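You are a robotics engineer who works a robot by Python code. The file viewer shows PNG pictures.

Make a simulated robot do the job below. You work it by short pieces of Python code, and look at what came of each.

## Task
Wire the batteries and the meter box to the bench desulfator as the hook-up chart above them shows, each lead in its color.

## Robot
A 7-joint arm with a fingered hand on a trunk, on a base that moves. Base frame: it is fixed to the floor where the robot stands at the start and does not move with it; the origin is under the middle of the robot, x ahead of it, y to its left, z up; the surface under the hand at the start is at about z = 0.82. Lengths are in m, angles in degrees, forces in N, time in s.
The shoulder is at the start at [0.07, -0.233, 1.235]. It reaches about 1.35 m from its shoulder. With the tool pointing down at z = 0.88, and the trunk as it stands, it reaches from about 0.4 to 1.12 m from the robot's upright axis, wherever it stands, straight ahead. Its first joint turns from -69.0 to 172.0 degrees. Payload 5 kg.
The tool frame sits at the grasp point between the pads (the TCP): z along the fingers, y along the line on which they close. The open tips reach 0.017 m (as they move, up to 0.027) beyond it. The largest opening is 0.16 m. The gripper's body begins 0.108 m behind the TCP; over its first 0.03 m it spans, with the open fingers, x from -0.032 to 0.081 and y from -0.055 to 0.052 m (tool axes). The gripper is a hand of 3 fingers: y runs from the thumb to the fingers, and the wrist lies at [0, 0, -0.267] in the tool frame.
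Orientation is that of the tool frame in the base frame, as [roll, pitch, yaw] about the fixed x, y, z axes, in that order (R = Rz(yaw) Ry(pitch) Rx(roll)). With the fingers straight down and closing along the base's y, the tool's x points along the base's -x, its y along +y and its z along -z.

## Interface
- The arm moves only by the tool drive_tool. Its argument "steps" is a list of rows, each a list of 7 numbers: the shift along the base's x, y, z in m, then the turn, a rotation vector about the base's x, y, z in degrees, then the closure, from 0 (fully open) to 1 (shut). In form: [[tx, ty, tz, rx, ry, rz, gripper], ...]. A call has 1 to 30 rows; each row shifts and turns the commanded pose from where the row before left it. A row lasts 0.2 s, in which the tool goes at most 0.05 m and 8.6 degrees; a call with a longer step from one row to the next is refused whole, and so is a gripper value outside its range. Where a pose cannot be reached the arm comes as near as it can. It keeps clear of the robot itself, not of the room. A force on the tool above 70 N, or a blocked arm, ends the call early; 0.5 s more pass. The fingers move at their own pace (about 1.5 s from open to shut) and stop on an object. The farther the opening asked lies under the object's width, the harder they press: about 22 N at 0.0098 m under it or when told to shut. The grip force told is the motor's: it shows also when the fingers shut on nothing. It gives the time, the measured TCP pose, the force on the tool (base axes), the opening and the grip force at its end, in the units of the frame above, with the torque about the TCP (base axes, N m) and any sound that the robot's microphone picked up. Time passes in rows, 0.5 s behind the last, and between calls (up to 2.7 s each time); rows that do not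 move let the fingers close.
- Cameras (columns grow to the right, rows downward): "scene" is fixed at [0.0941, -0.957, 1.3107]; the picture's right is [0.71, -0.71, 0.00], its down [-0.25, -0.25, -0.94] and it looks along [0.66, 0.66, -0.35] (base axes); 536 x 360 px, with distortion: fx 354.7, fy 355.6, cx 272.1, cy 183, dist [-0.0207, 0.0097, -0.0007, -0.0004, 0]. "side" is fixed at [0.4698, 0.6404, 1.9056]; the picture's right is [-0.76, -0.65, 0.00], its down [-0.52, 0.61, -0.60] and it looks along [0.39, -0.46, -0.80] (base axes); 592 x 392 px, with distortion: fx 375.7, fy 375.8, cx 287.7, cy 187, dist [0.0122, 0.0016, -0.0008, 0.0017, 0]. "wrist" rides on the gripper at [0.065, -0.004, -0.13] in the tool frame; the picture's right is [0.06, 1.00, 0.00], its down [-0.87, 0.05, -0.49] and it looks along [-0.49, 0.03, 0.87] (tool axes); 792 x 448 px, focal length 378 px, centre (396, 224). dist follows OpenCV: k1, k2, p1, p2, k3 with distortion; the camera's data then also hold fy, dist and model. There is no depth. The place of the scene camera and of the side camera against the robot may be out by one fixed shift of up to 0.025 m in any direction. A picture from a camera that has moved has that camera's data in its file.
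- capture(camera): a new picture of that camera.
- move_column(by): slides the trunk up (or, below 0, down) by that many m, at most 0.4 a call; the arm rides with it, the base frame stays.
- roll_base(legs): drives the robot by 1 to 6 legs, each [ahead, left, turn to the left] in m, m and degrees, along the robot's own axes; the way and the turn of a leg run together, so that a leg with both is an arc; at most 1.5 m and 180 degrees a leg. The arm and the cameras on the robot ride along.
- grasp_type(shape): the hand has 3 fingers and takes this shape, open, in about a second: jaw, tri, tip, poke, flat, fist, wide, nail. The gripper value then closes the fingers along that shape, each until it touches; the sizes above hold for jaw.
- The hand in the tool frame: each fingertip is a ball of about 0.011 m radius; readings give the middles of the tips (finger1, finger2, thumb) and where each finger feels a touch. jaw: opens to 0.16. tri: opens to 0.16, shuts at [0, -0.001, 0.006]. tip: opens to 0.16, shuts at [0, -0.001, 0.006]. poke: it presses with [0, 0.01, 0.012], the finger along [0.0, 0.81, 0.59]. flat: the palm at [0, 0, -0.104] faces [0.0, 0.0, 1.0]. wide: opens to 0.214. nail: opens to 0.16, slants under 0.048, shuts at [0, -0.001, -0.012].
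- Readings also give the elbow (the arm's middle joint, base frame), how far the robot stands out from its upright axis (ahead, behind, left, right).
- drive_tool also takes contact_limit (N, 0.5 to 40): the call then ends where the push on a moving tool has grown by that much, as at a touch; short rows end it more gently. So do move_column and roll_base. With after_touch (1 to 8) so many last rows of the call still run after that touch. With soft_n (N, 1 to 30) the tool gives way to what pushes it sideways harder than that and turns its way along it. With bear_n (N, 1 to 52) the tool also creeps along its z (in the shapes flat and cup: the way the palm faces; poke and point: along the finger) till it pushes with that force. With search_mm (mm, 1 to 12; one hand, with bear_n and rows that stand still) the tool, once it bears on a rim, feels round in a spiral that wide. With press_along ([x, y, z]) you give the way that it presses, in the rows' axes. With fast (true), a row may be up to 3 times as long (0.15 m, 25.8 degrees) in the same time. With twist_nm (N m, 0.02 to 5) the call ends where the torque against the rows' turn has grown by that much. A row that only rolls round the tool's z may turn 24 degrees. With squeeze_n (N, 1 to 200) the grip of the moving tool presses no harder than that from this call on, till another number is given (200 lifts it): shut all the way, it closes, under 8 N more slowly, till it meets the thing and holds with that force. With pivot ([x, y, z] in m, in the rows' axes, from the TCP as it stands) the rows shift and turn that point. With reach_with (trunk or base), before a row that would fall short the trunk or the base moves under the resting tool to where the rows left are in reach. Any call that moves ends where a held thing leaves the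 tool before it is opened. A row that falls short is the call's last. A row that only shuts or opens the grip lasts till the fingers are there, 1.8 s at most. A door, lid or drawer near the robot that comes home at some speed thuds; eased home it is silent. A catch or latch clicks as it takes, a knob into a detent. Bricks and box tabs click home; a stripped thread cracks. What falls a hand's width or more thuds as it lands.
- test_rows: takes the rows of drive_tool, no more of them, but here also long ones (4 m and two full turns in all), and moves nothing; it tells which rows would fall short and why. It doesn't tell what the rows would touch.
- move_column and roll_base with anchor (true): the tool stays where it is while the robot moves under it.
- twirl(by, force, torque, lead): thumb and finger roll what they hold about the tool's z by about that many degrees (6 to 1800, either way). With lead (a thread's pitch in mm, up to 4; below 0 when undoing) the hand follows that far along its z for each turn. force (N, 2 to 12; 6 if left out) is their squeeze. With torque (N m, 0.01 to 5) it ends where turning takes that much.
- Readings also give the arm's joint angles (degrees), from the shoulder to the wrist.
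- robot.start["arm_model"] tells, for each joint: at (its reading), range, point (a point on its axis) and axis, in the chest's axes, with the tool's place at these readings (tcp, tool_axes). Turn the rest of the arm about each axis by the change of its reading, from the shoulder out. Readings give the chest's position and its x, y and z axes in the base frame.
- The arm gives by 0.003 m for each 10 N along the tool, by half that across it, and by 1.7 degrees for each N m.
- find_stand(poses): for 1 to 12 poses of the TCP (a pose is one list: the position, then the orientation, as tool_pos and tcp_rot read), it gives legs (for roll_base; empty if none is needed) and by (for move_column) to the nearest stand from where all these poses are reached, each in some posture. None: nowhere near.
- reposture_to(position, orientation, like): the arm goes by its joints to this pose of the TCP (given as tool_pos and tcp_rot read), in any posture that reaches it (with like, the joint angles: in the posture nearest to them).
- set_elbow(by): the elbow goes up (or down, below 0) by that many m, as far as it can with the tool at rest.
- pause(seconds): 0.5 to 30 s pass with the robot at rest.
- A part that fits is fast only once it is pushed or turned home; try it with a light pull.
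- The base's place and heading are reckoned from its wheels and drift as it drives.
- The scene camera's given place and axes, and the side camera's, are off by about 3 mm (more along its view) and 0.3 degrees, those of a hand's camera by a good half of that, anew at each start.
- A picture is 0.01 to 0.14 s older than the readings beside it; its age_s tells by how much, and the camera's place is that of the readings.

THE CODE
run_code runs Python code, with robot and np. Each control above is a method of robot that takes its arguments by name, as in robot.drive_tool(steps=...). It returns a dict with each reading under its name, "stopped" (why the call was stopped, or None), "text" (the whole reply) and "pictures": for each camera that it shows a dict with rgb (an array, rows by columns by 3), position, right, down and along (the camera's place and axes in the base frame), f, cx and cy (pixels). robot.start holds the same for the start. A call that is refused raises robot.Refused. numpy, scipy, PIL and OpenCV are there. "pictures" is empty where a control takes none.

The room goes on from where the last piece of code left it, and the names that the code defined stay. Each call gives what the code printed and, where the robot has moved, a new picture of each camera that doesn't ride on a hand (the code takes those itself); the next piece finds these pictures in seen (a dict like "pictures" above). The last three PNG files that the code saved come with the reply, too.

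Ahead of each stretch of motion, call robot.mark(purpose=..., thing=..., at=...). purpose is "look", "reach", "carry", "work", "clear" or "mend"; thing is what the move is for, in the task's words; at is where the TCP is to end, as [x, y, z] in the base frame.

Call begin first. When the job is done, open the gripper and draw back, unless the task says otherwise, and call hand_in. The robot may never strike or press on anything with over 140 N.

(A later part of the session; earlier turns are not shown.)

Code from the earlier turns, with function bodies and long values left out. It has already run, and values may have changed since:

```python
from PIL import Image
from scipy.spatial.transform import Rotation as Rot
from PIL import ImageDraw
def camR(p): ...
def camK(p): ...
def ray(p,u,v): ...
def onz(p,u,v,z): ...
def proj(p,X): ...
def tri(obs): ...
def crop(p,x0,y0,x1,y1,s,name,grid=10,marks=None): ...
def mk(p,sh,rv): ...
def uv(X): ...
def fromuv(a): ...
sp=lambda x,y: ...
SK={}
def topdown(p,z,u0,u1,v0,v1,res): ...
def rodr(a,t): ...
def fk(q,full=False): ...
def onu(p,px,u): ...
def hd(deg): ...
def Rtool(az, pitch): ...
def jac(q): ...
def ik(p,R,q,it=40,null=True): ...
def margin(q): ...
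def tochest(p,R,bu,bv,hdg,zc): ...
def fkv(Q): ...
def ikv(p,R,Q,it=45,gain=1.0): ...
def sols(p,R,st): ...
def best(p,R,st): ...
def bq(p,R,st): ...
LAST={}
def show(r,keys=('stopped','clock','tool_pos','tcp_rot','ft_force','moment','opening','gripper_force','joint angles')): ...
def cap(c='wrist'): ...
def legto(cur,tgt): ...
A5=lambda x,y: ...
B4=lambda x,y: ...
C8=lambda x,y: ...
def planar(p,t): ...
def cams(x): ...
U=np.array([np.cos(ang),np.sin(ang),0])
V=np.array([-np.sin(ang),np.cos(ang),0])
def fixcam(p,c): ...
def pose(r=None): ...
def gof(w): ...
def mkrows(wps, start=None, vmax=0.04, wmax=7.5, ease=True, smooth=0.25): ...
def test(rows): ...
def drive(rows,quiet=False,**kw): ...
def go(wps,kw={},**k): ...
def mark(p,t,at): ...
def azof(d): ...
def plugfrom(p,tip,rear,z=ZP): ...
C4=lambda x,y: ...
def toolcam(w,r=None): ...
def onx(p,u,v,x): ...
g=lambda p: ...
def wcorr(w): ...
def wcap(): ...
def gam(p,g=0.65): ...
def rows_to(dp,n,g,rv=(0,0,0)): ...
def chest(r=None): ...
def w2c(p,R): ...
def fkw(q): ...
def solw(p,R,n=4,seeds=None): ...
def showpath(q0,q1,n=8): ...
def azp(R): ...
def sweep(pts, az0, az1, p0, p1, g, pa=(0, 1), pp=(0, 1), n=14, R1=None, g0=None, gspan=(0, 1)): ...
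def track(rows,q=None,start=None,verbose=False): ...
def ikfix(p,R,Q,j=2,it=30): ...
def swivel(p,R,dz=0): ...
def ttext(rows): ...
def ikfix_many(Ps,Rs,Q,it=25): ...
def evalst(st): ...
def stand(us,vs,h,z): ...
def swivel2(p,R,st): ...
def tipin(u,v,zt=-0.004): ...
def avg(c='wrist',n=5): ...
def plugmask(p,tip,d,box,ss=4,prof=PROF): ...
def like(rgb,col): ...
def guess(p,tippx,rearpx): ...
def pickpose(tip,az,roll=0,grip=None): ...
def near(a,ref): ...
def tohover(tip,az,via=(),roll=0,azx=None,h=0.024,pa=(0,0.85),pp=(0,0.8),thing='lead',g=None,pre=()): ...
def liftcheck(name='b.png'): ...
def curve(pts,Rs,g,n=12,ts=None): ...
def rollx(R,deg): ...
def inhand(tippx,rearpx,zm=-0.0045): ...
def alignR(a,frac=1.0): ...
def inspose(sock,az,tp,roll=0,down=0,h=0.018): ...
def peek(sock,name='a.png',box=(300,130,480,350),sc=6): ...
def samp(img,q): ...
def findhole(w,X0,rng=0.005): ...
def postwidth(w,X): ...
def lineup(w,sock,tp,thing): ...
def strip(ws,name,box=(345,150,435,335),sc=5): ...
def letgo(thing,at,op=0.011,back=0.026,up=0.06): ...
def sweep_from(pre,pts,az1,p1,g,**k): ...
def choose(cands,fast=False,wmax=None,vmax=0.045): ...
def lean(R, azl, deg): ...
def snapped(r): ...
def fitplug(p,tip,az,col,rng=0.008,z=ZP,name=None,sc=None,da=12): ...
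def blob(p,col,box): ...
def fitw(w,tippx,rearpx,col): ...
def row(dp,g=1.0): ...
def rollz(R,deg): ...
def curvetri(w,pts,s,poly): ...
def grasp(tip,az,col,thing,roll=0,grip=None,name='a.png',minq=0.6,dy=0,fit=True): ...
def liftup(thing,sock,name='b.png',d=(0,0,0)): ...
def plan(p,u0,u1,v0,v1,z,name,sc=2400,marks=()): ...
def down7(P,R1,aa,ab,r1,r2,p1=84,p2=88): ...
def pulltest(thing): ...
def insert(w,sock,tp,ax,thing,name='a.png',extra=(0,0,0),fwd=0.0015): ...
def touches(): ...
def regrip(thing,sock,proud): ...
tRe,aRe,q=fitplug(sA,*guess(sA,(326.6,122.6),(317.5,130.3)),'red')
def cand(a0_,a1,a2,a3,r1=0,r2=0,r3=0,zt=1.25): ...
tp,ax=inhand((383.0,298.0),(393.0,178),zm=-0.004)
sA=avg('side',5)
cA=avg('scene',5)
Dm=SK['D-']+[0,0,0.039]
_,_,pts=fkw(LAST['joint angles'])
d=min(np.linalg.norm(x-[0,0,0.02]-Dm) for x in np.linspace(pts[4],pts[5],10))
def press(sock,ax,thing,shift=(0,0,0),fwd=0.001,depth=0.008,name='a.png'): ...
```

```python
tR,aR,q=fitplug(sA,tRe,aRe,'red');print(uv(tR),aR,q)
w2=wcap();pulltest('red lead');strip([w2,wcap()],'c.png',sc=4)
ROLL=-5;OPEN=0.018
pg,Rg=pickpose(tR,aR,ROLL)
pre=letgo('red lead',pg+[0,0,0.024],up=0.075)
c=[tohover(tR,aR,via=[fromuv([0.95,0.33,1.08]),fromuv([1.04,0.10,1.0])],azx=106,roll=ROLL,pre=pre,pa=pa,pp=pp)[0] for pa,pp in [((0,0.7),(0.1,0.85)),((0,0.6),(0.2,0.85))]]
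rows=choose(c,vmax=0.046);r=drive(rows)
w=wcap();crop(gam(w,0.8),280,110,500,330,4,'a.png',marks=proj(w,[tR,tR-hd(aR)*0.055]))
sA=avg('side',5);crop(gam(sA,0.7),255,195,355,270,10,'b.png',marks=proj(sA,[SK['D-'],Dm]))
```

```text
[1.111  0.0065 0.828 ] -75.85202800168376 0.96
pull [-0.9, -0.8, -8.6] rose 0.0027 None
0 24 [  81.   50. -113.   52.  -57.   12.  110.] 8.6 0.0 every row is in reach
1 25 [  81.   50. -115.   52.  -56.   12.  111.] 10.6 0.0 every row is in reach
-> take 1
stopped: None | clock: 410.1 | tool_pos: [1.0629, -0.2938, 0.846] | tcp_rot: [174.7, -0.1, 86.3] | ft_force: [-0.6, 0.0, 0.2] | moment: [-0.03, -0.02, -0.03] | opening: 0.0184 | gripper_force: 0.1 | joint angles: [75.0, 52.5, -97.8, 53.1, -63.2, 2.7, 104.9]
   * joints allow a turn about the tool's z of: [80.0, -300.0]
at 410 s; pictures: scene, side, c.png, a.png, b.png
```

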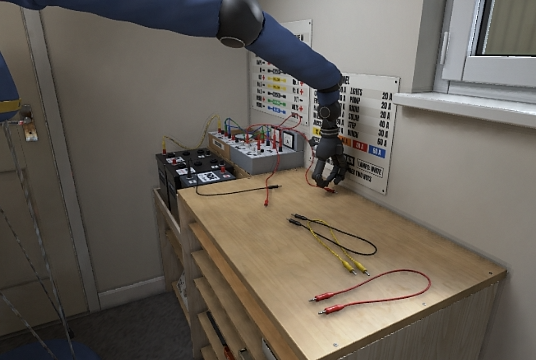

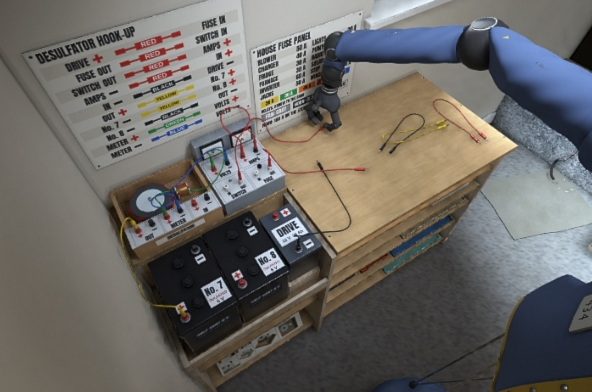

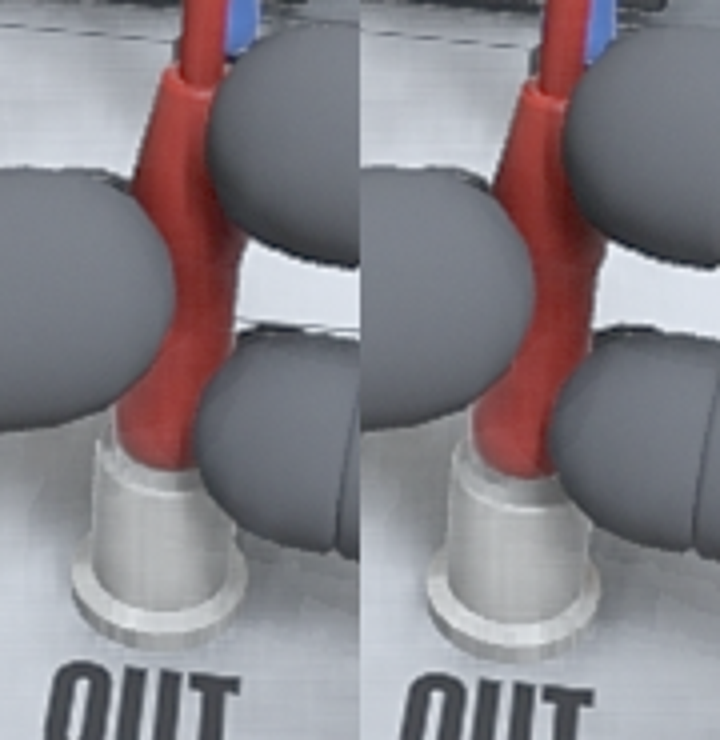

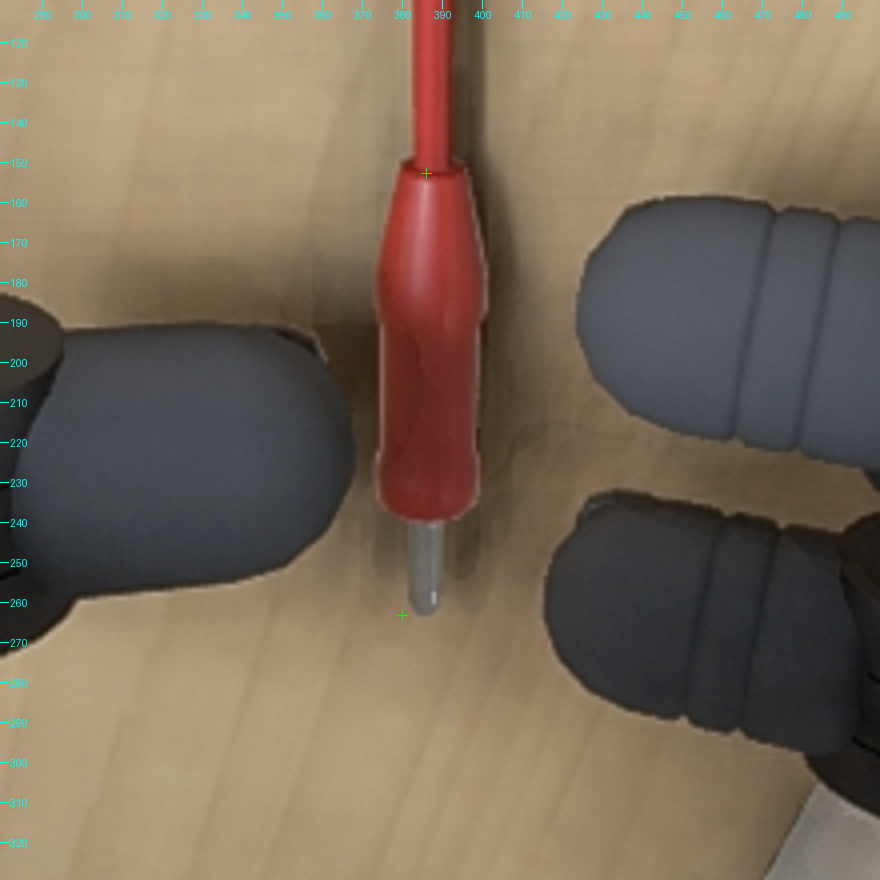

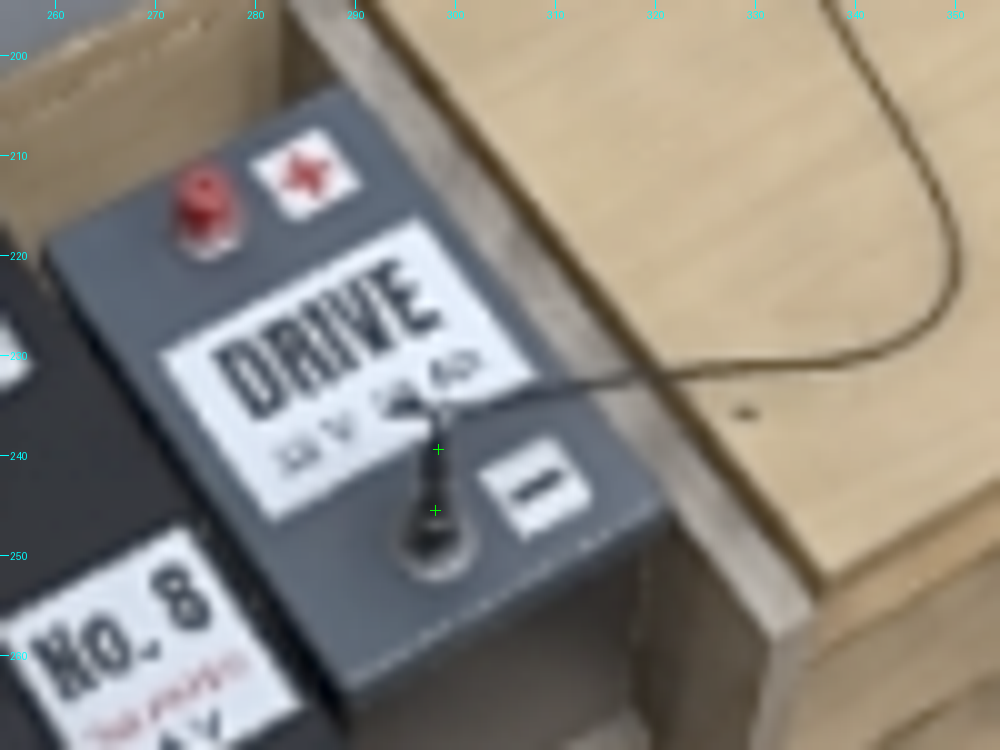

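```python
def pulltest(thing):
    mark('work',thing,pose()[0]);F=LAST['ft_force'][2];z0=pose()[0][2];k=3200
    if F>6:
        r=drive(rows_to([0,0,F/3800],1,1.0),quiet=True);F1=r['ft_force'][2];k=np.clip((F-F1)/(F/3800),1800,3800);F=F1
    r=LAST
    if F>-2.5: r=drive(rows_to([0,0,(F+3.2)/k],1,1.0),quiet=True)
    print('pull',r['ft_force'],'k',round(k),'rose',round(pose()[0][2]-z0,4));return r
t_,a_=grasp(tR,aR,'red','red lead',roll=ROLL)
w=liftup('red lead','I+')
```

```text
fit [1.1135 0.0079 0.828 ] -73.5 0.79 moved [2.8 0.5]
stopped: None | clock: 414.2 | tool_pos: [1.0628, -0.2903, 0.8204] | tcp_rot: [175.0, -0.1, 88.5] | ft_force: [0.4, 0.3, 5.4] | moment: [-0.01, 0.0, 0.01] | opening: 0.0028 | gripper_force: 5.8 | joint angles: [73.3, 50.8, -98.1, 50.4, -61.9, 3.6, 102.1]
   * mean force: [-0.09, 0.09, 1.21]
   * touch: [[0.0127, 0.0027, -0.0066], [-0.0149, 0.0036, -0.0088], [-0.0024, -0.005, -0.0073]]
   * joints allow a turn about the tool's z of: [80.0, -300.0]
stopped: None | clock: 415.2 | tool_pos: [1.0634, -0.2913, 0.8445] | tcp_rot: [175.0, -0.1, 88.5] | ft_force: [0.1, 0.2, 0.2] | moment: [-0.01, -0.02, -0.02] | opening: 0.0023 | gripper_force: 12.3 | joint angles: [74.7, 52.0, -97.4, 52.5, -63.6, 2.7, 102.5]
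   * touch: [[0.0101, 0.0038, -0.0041], [-0.0129, 0.0028, -0.0072], [-0.0025, -0.0056, -0.0054]]
   * joints allow a turn about the tool's z of: [80.0, -300.0]
at 415 s; pictures: scene, side, a.png, b.png
```

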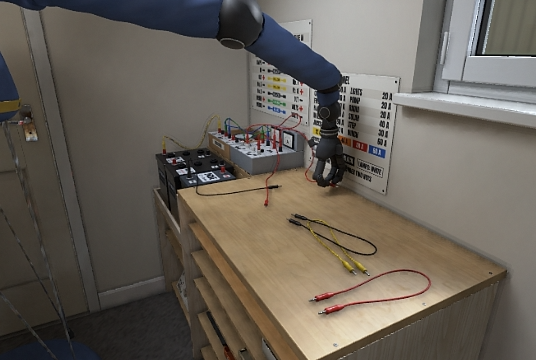

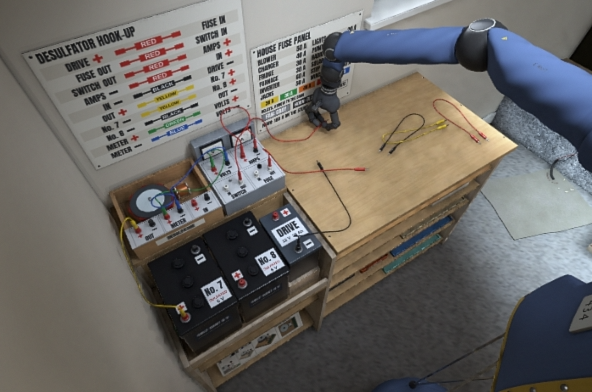

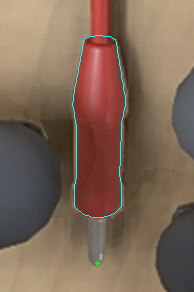

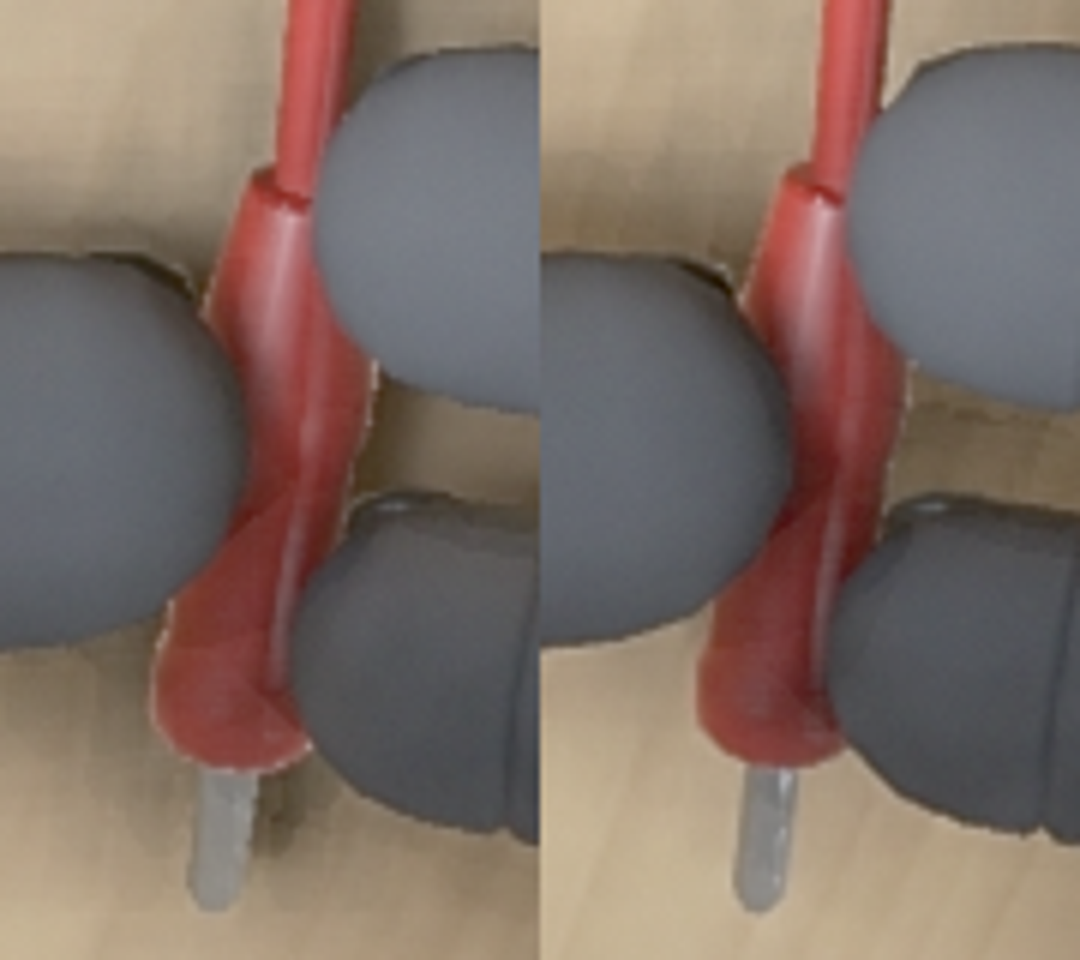

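```python
tp,ax=inhand((381.5,301.4),(392.6,180),zm=-0.0048)
pi_,Ri=inspose(SK['I+'],5,tp,roll=-1.6,down=4,h=0.018);print(uv(Ri@ax))
p,R=pose();a0,_=azp(R)
def cand(a0_,a1,a2,r1=0,r2=0,r3=0,zt=1.24):
    return curve([p,fromuv([1.06,0.10,1.04]),fromuv([1.06,0.33,zt]),fromuv([1.085,0.57,zt-0.05]),fromuv([1.03,0.635,1.07]),pi_+[0,0,0.03],pi_],[R,rollz(Rtool(a0_,22),r1),rollz(Rtool(a1,68),r2),rollz(Rtool(a2,80),r3),Ri,Ri],1.0,n=26,ts=[0,0.2,0.49,0.73,0.92,1])
c=[cand(88,55,30,-5,-10,-6),cand(85,50,25,-8,-12,-8)]
rows=choose(c,vmax=0.044)
mark('carry','red lead',pi_);r=drive(rows)
w=peek('I+',sc=5);Image.fromarray(gam(w,0.8)['rgb']).save('b.png')
print([uv(x) for x in fkw(LAST['joint angles'])[2][3:]])
```

```text
tip [-0.0416 -0.0029 -0.0065] skew y -1.6  z -2.5 deg
[-0.1127 -0.0099 -0.9936]
0 26 [ 37.  14. -64.  74.  68. -39. 109.] 7.4 0.0 every row is in reach
1 26 [ 39.  15. -68.  74.  69. -41. 111.] 7.5 0.0 every row is in reach
-> take 1
stopped: None | clock: 420.8 | tool_pos: [1.1304, 0.296, 0.9778] | tcp_rot: [158.6, -85.5, 8.8] | ft_force: [-0.4, 0.0, -0.3] | moment: [0.0, -0.01, 0.02] | opening: 0.0022 | gripper_force: 11.9 | joint angles: [58.5, 19.1, -105.3, 72.9, 77.4, -66.2, 130.9]
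   * touch: [[0.0109, 0.0029, -0.0031], [-0.0136, 0.003, -0.0055], [-0.0041, -0.0062, -0.0048]]
   * joints allow a turn about the tool's z of: [90.0, -360.0]
[array([0.6577, 0.185 , 1.1736]), array([0.6814, 0.5405, 0.9404]), array([0.7181, 0.6025, 1.0012]), array([0.7728, 0.6075, 0.9975])]
at 421 s; pictures: scene, side, a.png, b.png
```

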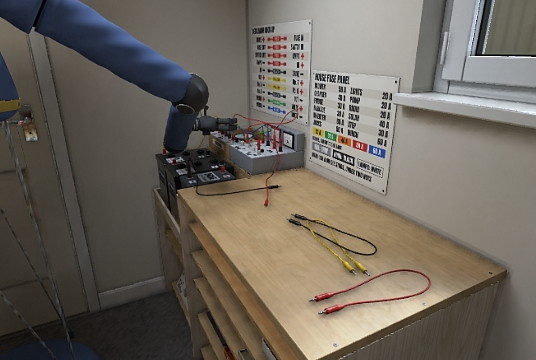

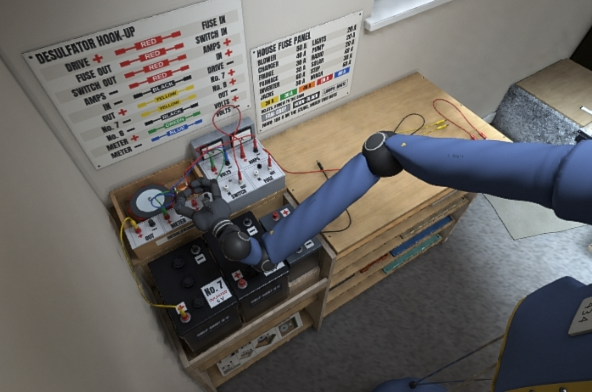

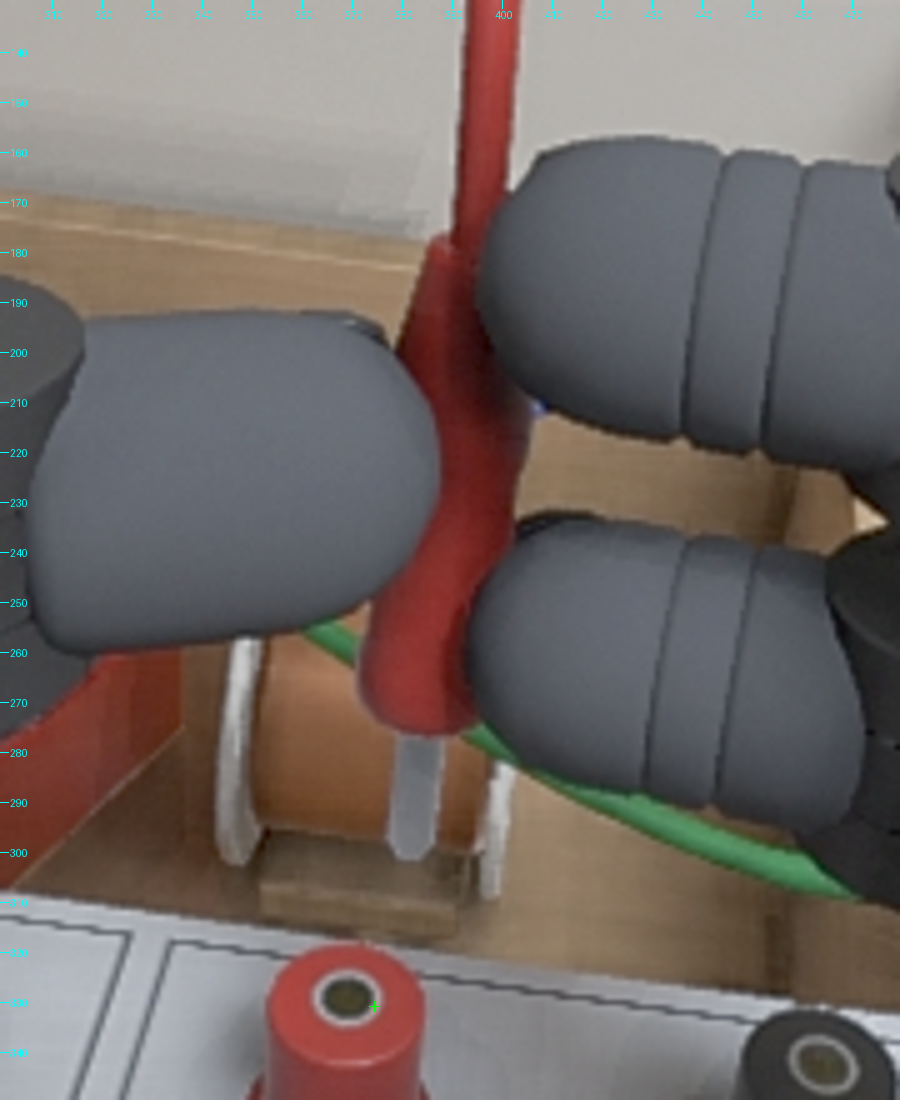

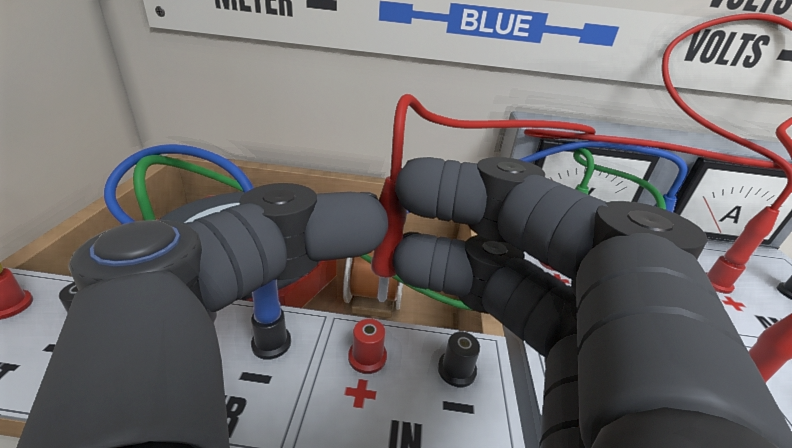

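```python
tp,ax=inhand((381.5,301.2),(393.0,180),zm=-0.0046)
ok=insert(w,'I+',tp,ax,'red lead',extra=hd(5)*0.0011,fwd=0.0003)
if ok:
    w2=wcap();pulltest('red lead');strip([w2,wcap()],'b.png',sc=4)
```

```text
tip [-0.0417 -0.0029 -0.0063] skew y -1.8  z -2.5 deg
hole [1.3 2.2 0. ] q 66 post [14.04  0.07] 0.27
shift [  0.2   4.5 -15.2]
stopped: None | clock: 422.6 | tool_pos: [1.1327, 0.2989, 0.9539] | tcp_rot: [159.4, -85.4, 8.0] | ft_force: [1.4, 0.8, 0.7] | moment: [0.0, 0.01, 0.0] | opening: 0.0011 | gripper_force: 13.8 | joint angles: [57.0, 18.0, -105.0, 70.1, 75.3, -65.0, 133.8]
   * touch: [[0.0098, 0.0032, -0.0029], [-0.0133, 0.003, -0.0057], [-0.0044, -0.0061, -0.0047]]
   * joints allow a turn about the tool's z of: [80.0, -360.0]
stopped: None | clock: 424.5 | tool_pos: [1.132, 0.3015, 0.9398] | tcp_rot: [160.2, -85.7, 7.3] | ft_force: [-3.2, -2.3, 16.7] | moment: [0.0, 0.08, -0.05] | opening: 0.0007 | gripper_force: 18.2 | joint angles: [56.0, 17.3, -104.8, 68.0, 73.7, -64.0, 136.1]
   * touch: [[0.0113, 0.0031, -0.0041], [-0.0169, 0.0029, -0.0052], [-0.0019, -0.0046, -0.0053]]
   * joints allow a turn about the tool's z of: [80.0, -360.0]
   * heard: snap
SNAP
pull [-1.4, 2.4, -6.3] k 1820 rose 0.0003
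at 426 s; pictures: scene, side, a.png, b.png
```

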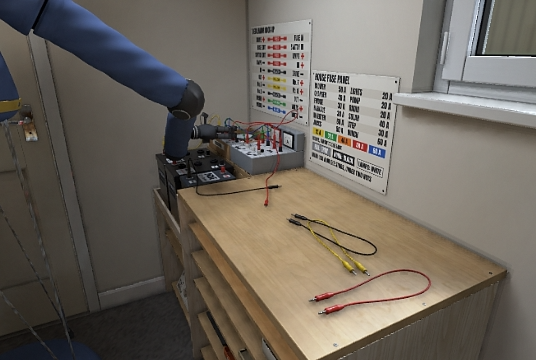

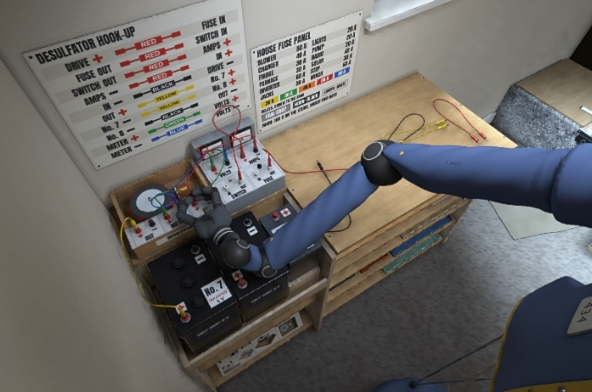

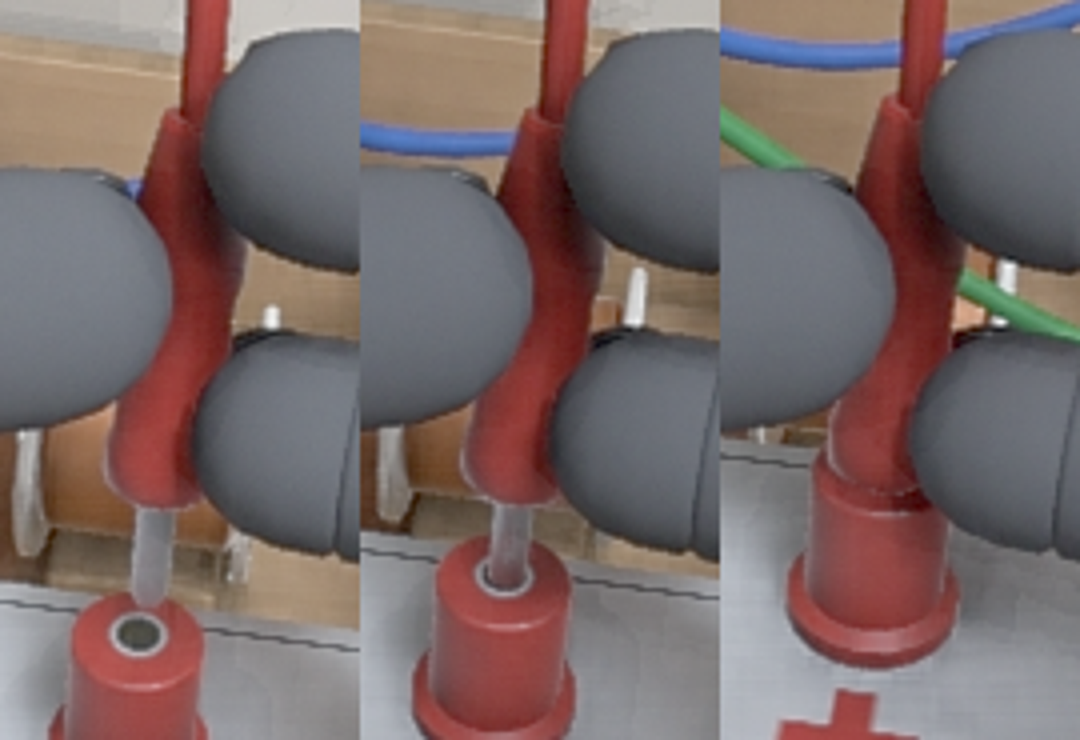

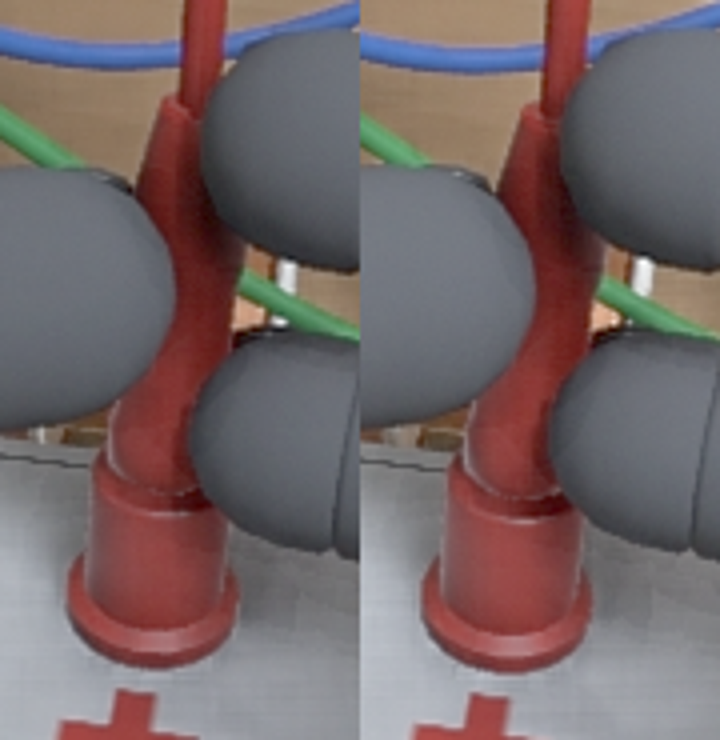

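```python
look=fromuv([0.865,0.615,0.945]);Rl=Rtool(2,85)
pre=letgo('red lead',look)
r=go([pre[0],(look,Rl,gof(0.016))])
wL=avg('wrist',8);Image.fromarray(gam(wL,0.8)['rgb']).resize((1584,896),Image.LANCZOS).save('b.png')
def sockstrip(w,names,name,sc=9,hw=18,up=30,dn=26,g=0.7):
    ims=[]
    for k in names:
        x,y=np.round(proj(w,SK[k])).astype(int);im=Image.fromarray(gam(w,g)['rgb']).crop((x-hw,y-up,x+hw,y+dn)).resize((2*hw*sc,(up+dn)*sc),Image.BICUBIC);ImageDraw.Draw(im).text((4,4),k,fill=(0,255,255));ims.append(im)
    o=Image.new('RGB',(sum(i.width for i in ims),ims[0].height))
    for j,i in enumerate(ims): o.paste(i,(j*i.width,0))
    o.save(name)
sockstrip(wL,['O+','M+','M-','I+','SOUT'],'a.png',sc=8)
```

```text
stopped: None | clock: 428.7 | tool_pos: [1.0115, 0.3205, 0.9454] | tcp_rot: [179.4, -85.1, -15.3] | ft_force: [0.5, 0.4, -0.3] | moment: [0.0, 0.0, 0.02] | opening: 0.0152 | gripper_force: 0.0 | joint angles: [30.3, 11.5, -67.7, 82.0, 84.2, -36.4, 98.0]
   * joints allow a turn about the tool's z of: [80.0, -270.0]
at 429 s; pictures: scene, side, b.png, a.png
```

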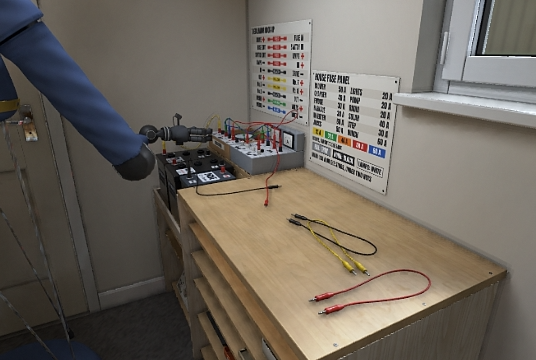

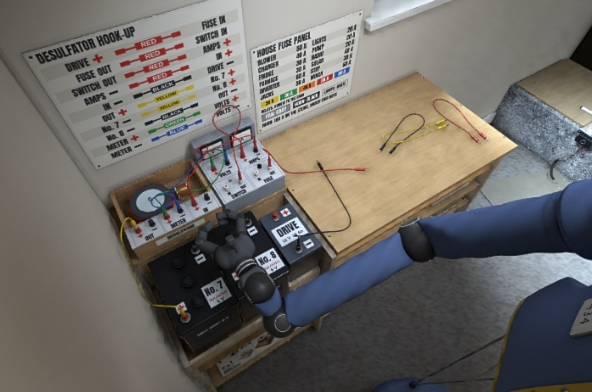

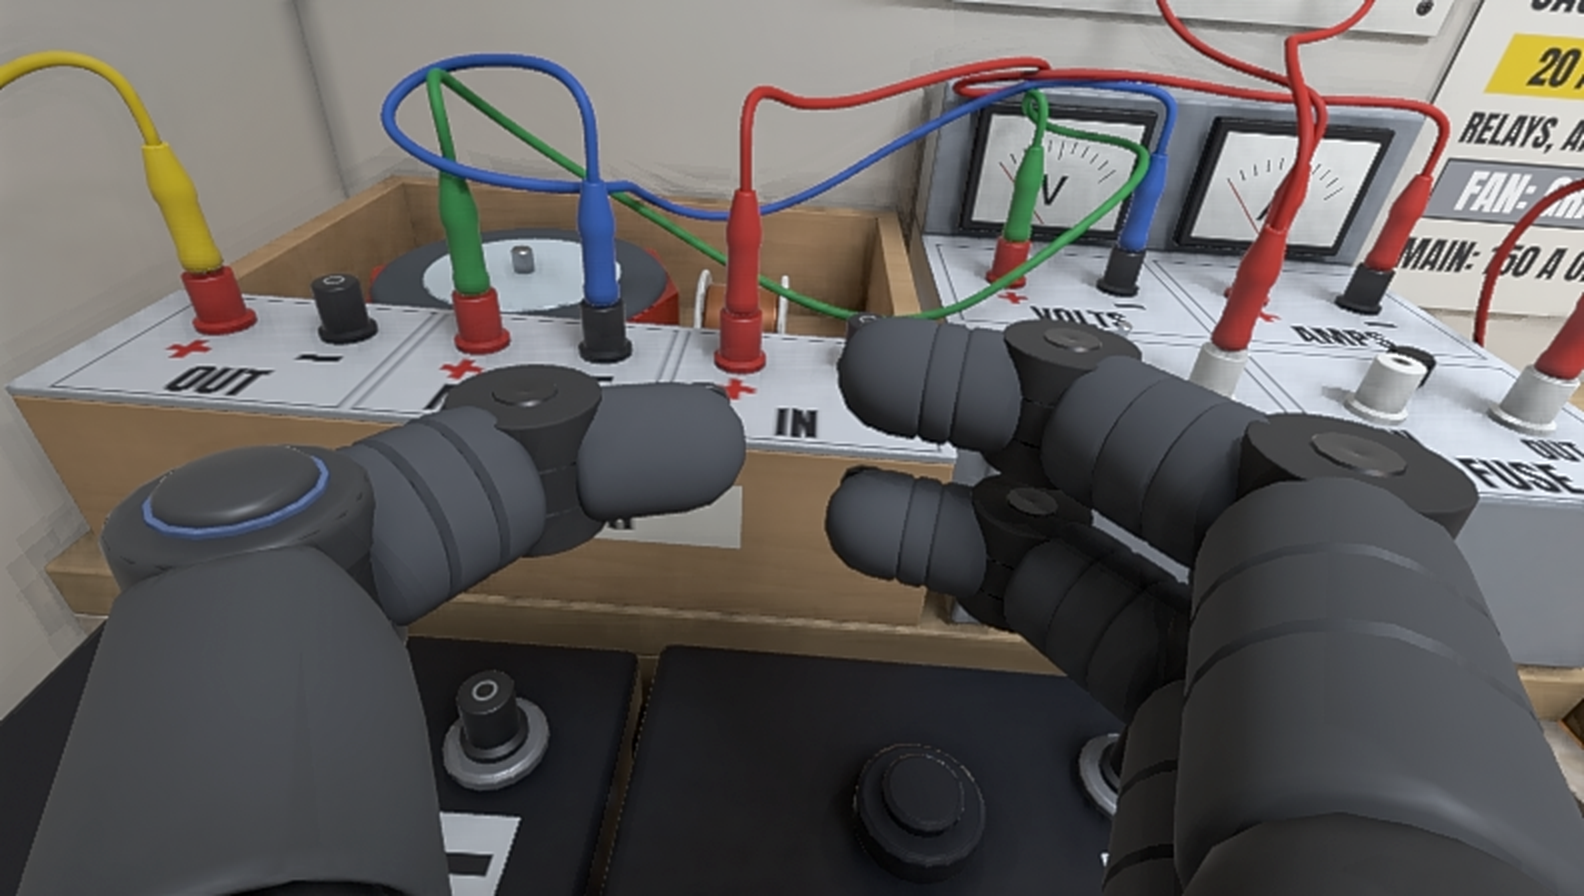

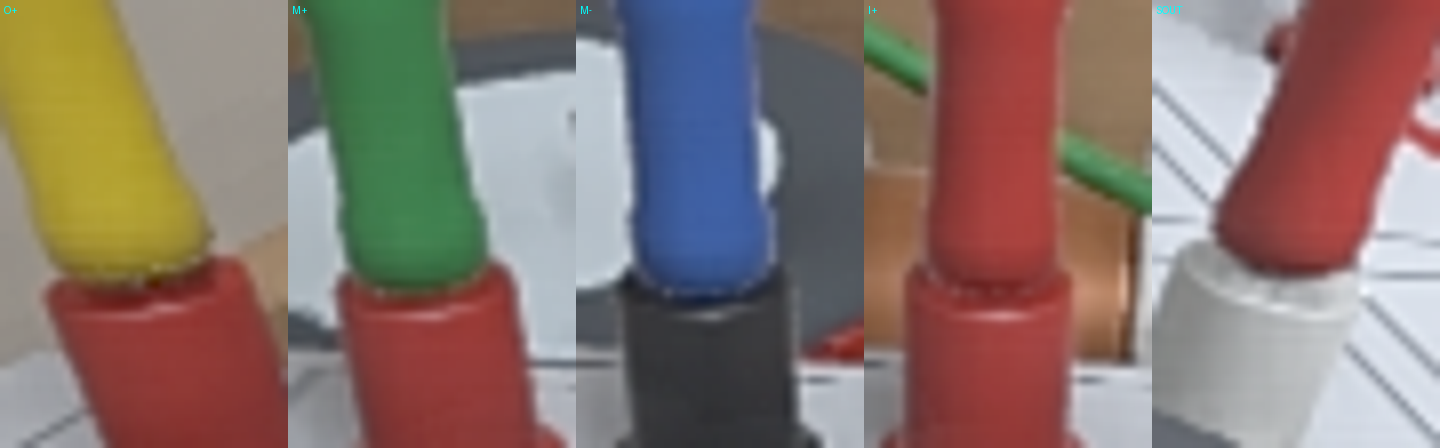

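```python
def repress(axis_xy,az,down,z,thing,via=(),pre=(),name='a.png',back=0.034):
    Rr=Rtool(az,90-down);fw=hd(az);tg=np.array([axis_xy[0],axis_xy[1],z])+fw*0.0125+Rr[:,1]*0.0012
    mark('mend',thing,tg);p,R=pose()
    if pre: p,R=pre[-1][0],pre[-1][1]
    wps=list(pre)+curve([p,*via,tg-fw*back],[R,Rr],gof(0.018),n=6)+[(tg-fw*0.012,Rr,gof(0.018))]
    rows=choose([wps],vmax=0.04);drive(rows,quiet=True);w0=wcap()
    r=drive(rows_to(tg-pose()[0],2,gof(0.016)),contact_limit=5,quiet=True)
    if r['stopped']: strip([w0,wcap()],name);raise RuntimeError('touch')
    drive(rows_to([0,0,0],1,1.0)+rows_to([0,0,0],1,1.0),squeeze_n=19);w1=wcap()
    if LAST['opening']>0.0015 and LAST['gripper_force']>11:
        r=drive(rows_to([0,0,-0.0095],4,1.0),contact_limit=15);w2=wcap()
        F=LAST['ft_force'][2]
        if F>3: drive(rows_to([0,0,F/3300],1,1.0),quiet=True)
        strip([w0,w1,w2],name,sc=5);return True
    strip([w0,w1],name,sc=5);return False
Ro=Rot.from_euler('xyz',[176.7,-84.2,-0.6],degrees=True).as_matrix()
axO=np.array([1.1975,0.4765,0.942])+Ro@np.array([0,-0.0018,-0.0133]);print(uv(axO))
Rs_=Rot.from_euler('xyz',[163.9,-86.0,1.3],degrees=True).as_matrix()
axS=np.array([1.079,0.1432,0.9358])+Rs_@np.array([0,-0.0008,-0.0052]);print(uv(axS))
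ok=repress(axO,14,6,0.9405,'yellow lead',via=[fromuv([0.90,0.74,0.945])])
```

```text
[0.9809 0.8188 0.9433]
[0.9781 0.4671 0.9361]
0 9 [ 37.  -5. -49.  52.  50. -21. 112.] 9.3 0.0 every row is in reach
stopped: None | clock: 434.6 | tool_pos: [1.1971, 0.4788, 0.941] | tcp_rot: [-178.8, -84.1, -5.2] | ft_force: [0.2, -2.0, -0.1] | moment: [-0.06, 0.0, 0.06] | opening: 0.0047 | gripper_force: 18.7 | joint angles: [39.2, -3.7, -53.0, 51.3, 50.7, -23.5, 115.1]
   * mean force: [0.41, -0.74, 0.05]
   * touch: [[0.0126, 0.0018, -0.0154], [-0.0153, 0.0048, -0.0117], [-0.0001, -0.0064, -0.0139]]
   * joints allow a turn about the tool's z of: [70.0, -360.0]
stopped: None | clock: 435.7 | tool_pos: [1.1982, 0.4781, 0.9391] | tcp_rot: [-177.9, -84.1, -6.0] | ft_force: [-0.6, -4.3, 15.0] | moment: [-0.07, 0.2, 0.06] | opening: 0.0047 | gripper_force: 18.4 | joint angles: [39.3, -4.1, -52.7, 50.2, 50.3, -22.8, 115.6]
   * touch: [[0.0137, 0.0026, -0.0149], [-0.0148, 0.0043, -0.0123], [-0.0001, -0.0065, -0.0137]]
   * joints allow a turn about the tool's z of: [70.0, -360.0]
at 436 s; pictures: scene, side, a.png
```

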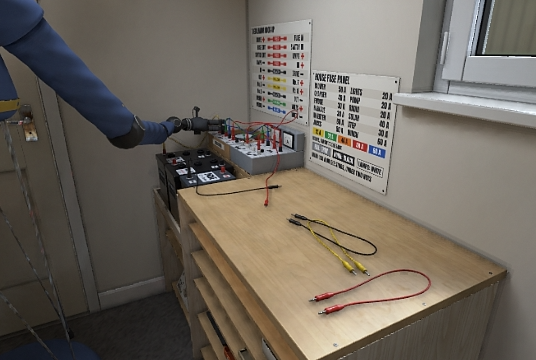

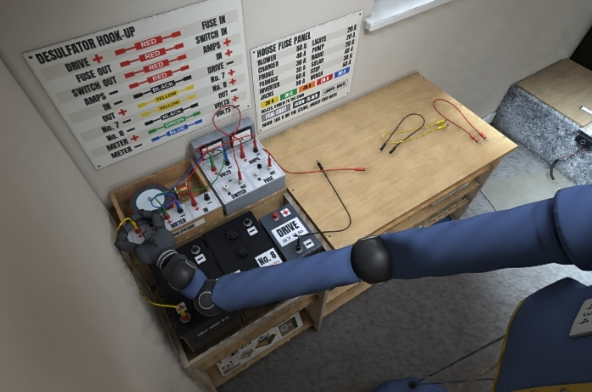

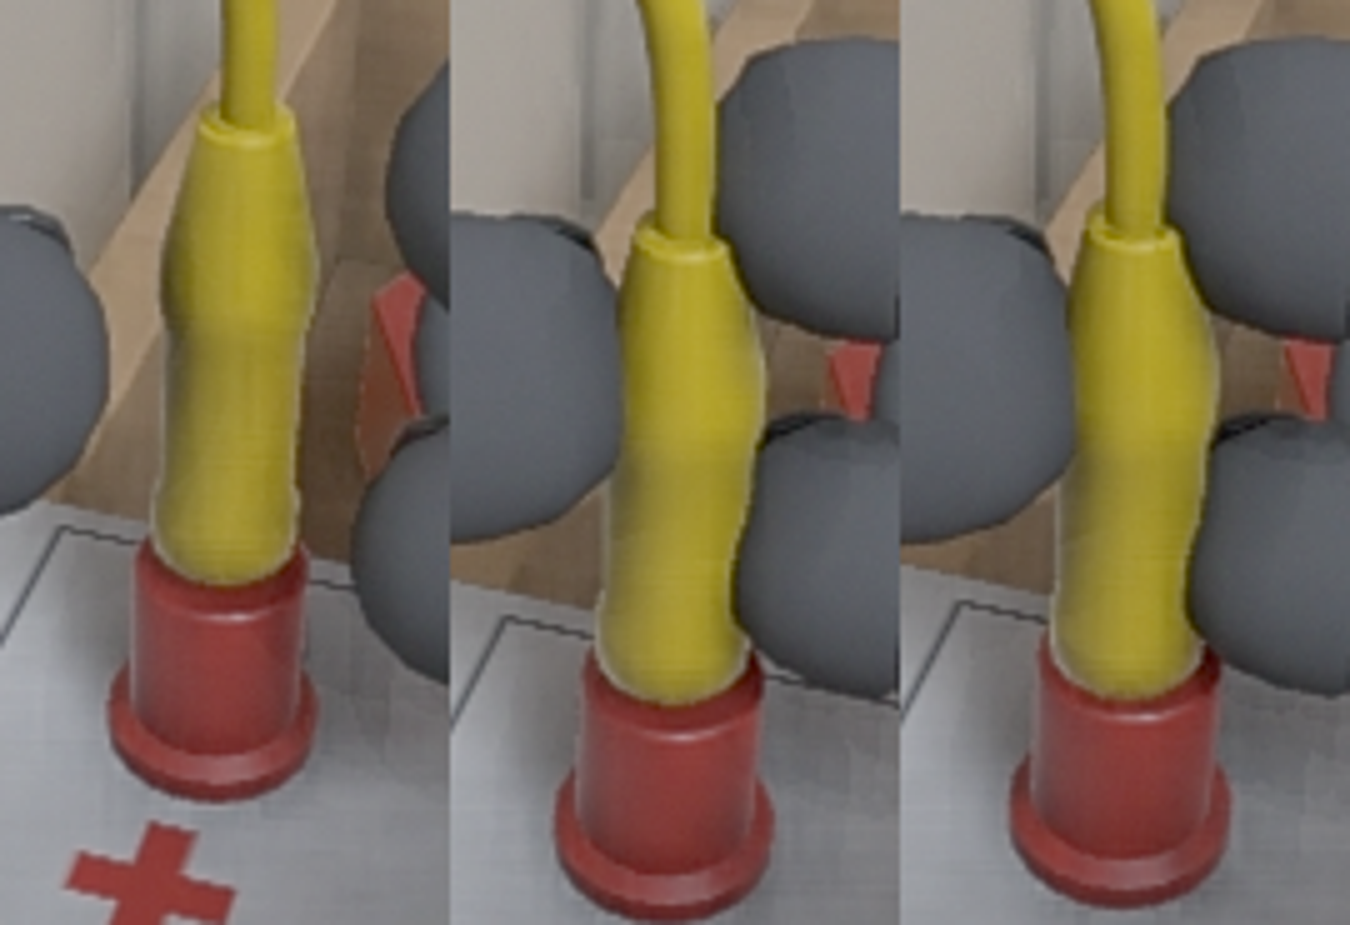

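```python
pre=letgo('yellow lead',axS,op=0.014,back=0.036,up=0.03)
ok=repress(axS,-5,15,0.9395,'red lead',via=[fromuv([0.905,0.66,0.985]),fromuv([0.915,0.51,0.965])],pre=pre)
print([uv(x) for x in fkw(LAST['joint angles'])[2][3:]])
sA=avg('side',5);crop(gam(sA,0.8),420,85,510,160,11,'b.png')
```

```text
0 14 [ 17.   6. -26.  89.  58. -31.  87.] 17.3 0.0 every row is in reach
stopped: None | clock: 442.6 | tool_pos: [1.0871, 0.1391, 0.9382] | tcp_rot: [179.7, -75.1, -22.6] | ft_force: [0.4, -1.2, 0.5] | moment: [-0.05, 0.02, -0.02] | opening: 0.0055 | gripper_force: 14.6 | joint angles: [21.7, 13.5, -38.1, 86.5, 64.5, -38.7, 94.6]
   * mean force: [-0.07, -0.09, -0.24]
   * touch: [[0.0115, 0.0022, -0.0176], [-0.0151, 0.0044, -0.0108], [-0.0004, -0.0055, -0.0163]]
   * joints allow a turn about the tool's z of: [90.0, -360.0]
stopped: stopped in row 4: the force on the tool changed by as much as was asked; the commanded pose now lies on the row's line, as far along as the tool got | clock: 444.2 | tool_pos: [1.087, 0.1394, 0.9366] | tcp_rot: [179.5, -74.8, -22.7] | ft_force: [-0.7, -0.9, 3.3] | moment: [-0.01, 0.1, -0.01] | opening: 0.0037 | gripper_force: 19.1 | joint angles: [21.6, 13.3, -37.7, 86.3, 64.1, -38.6, 94.6]
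   * touch: [[0.0129, 0.0021, -0.0166], [-0.0153, 0.0063, -0.011], [0.0001, -0.0053, -0.016]]
   * joints allow a turn about the tool's z of: [90.0, -360.0]
   * stopped in row 4: the force on the tool changed by as much as was asked; the commanded pose now lies on the row's line, as far along as the tool got
[array([0.4351, 0.1219, 0.9646]), array([0.6456, 0.4919, 0.9744]), array([0.7319, 0.4888, 1.0121]), array([0.7848, 0.484 , 0.998 ])]
at 445 s; pictures: scene, side, a.png, b.png
```

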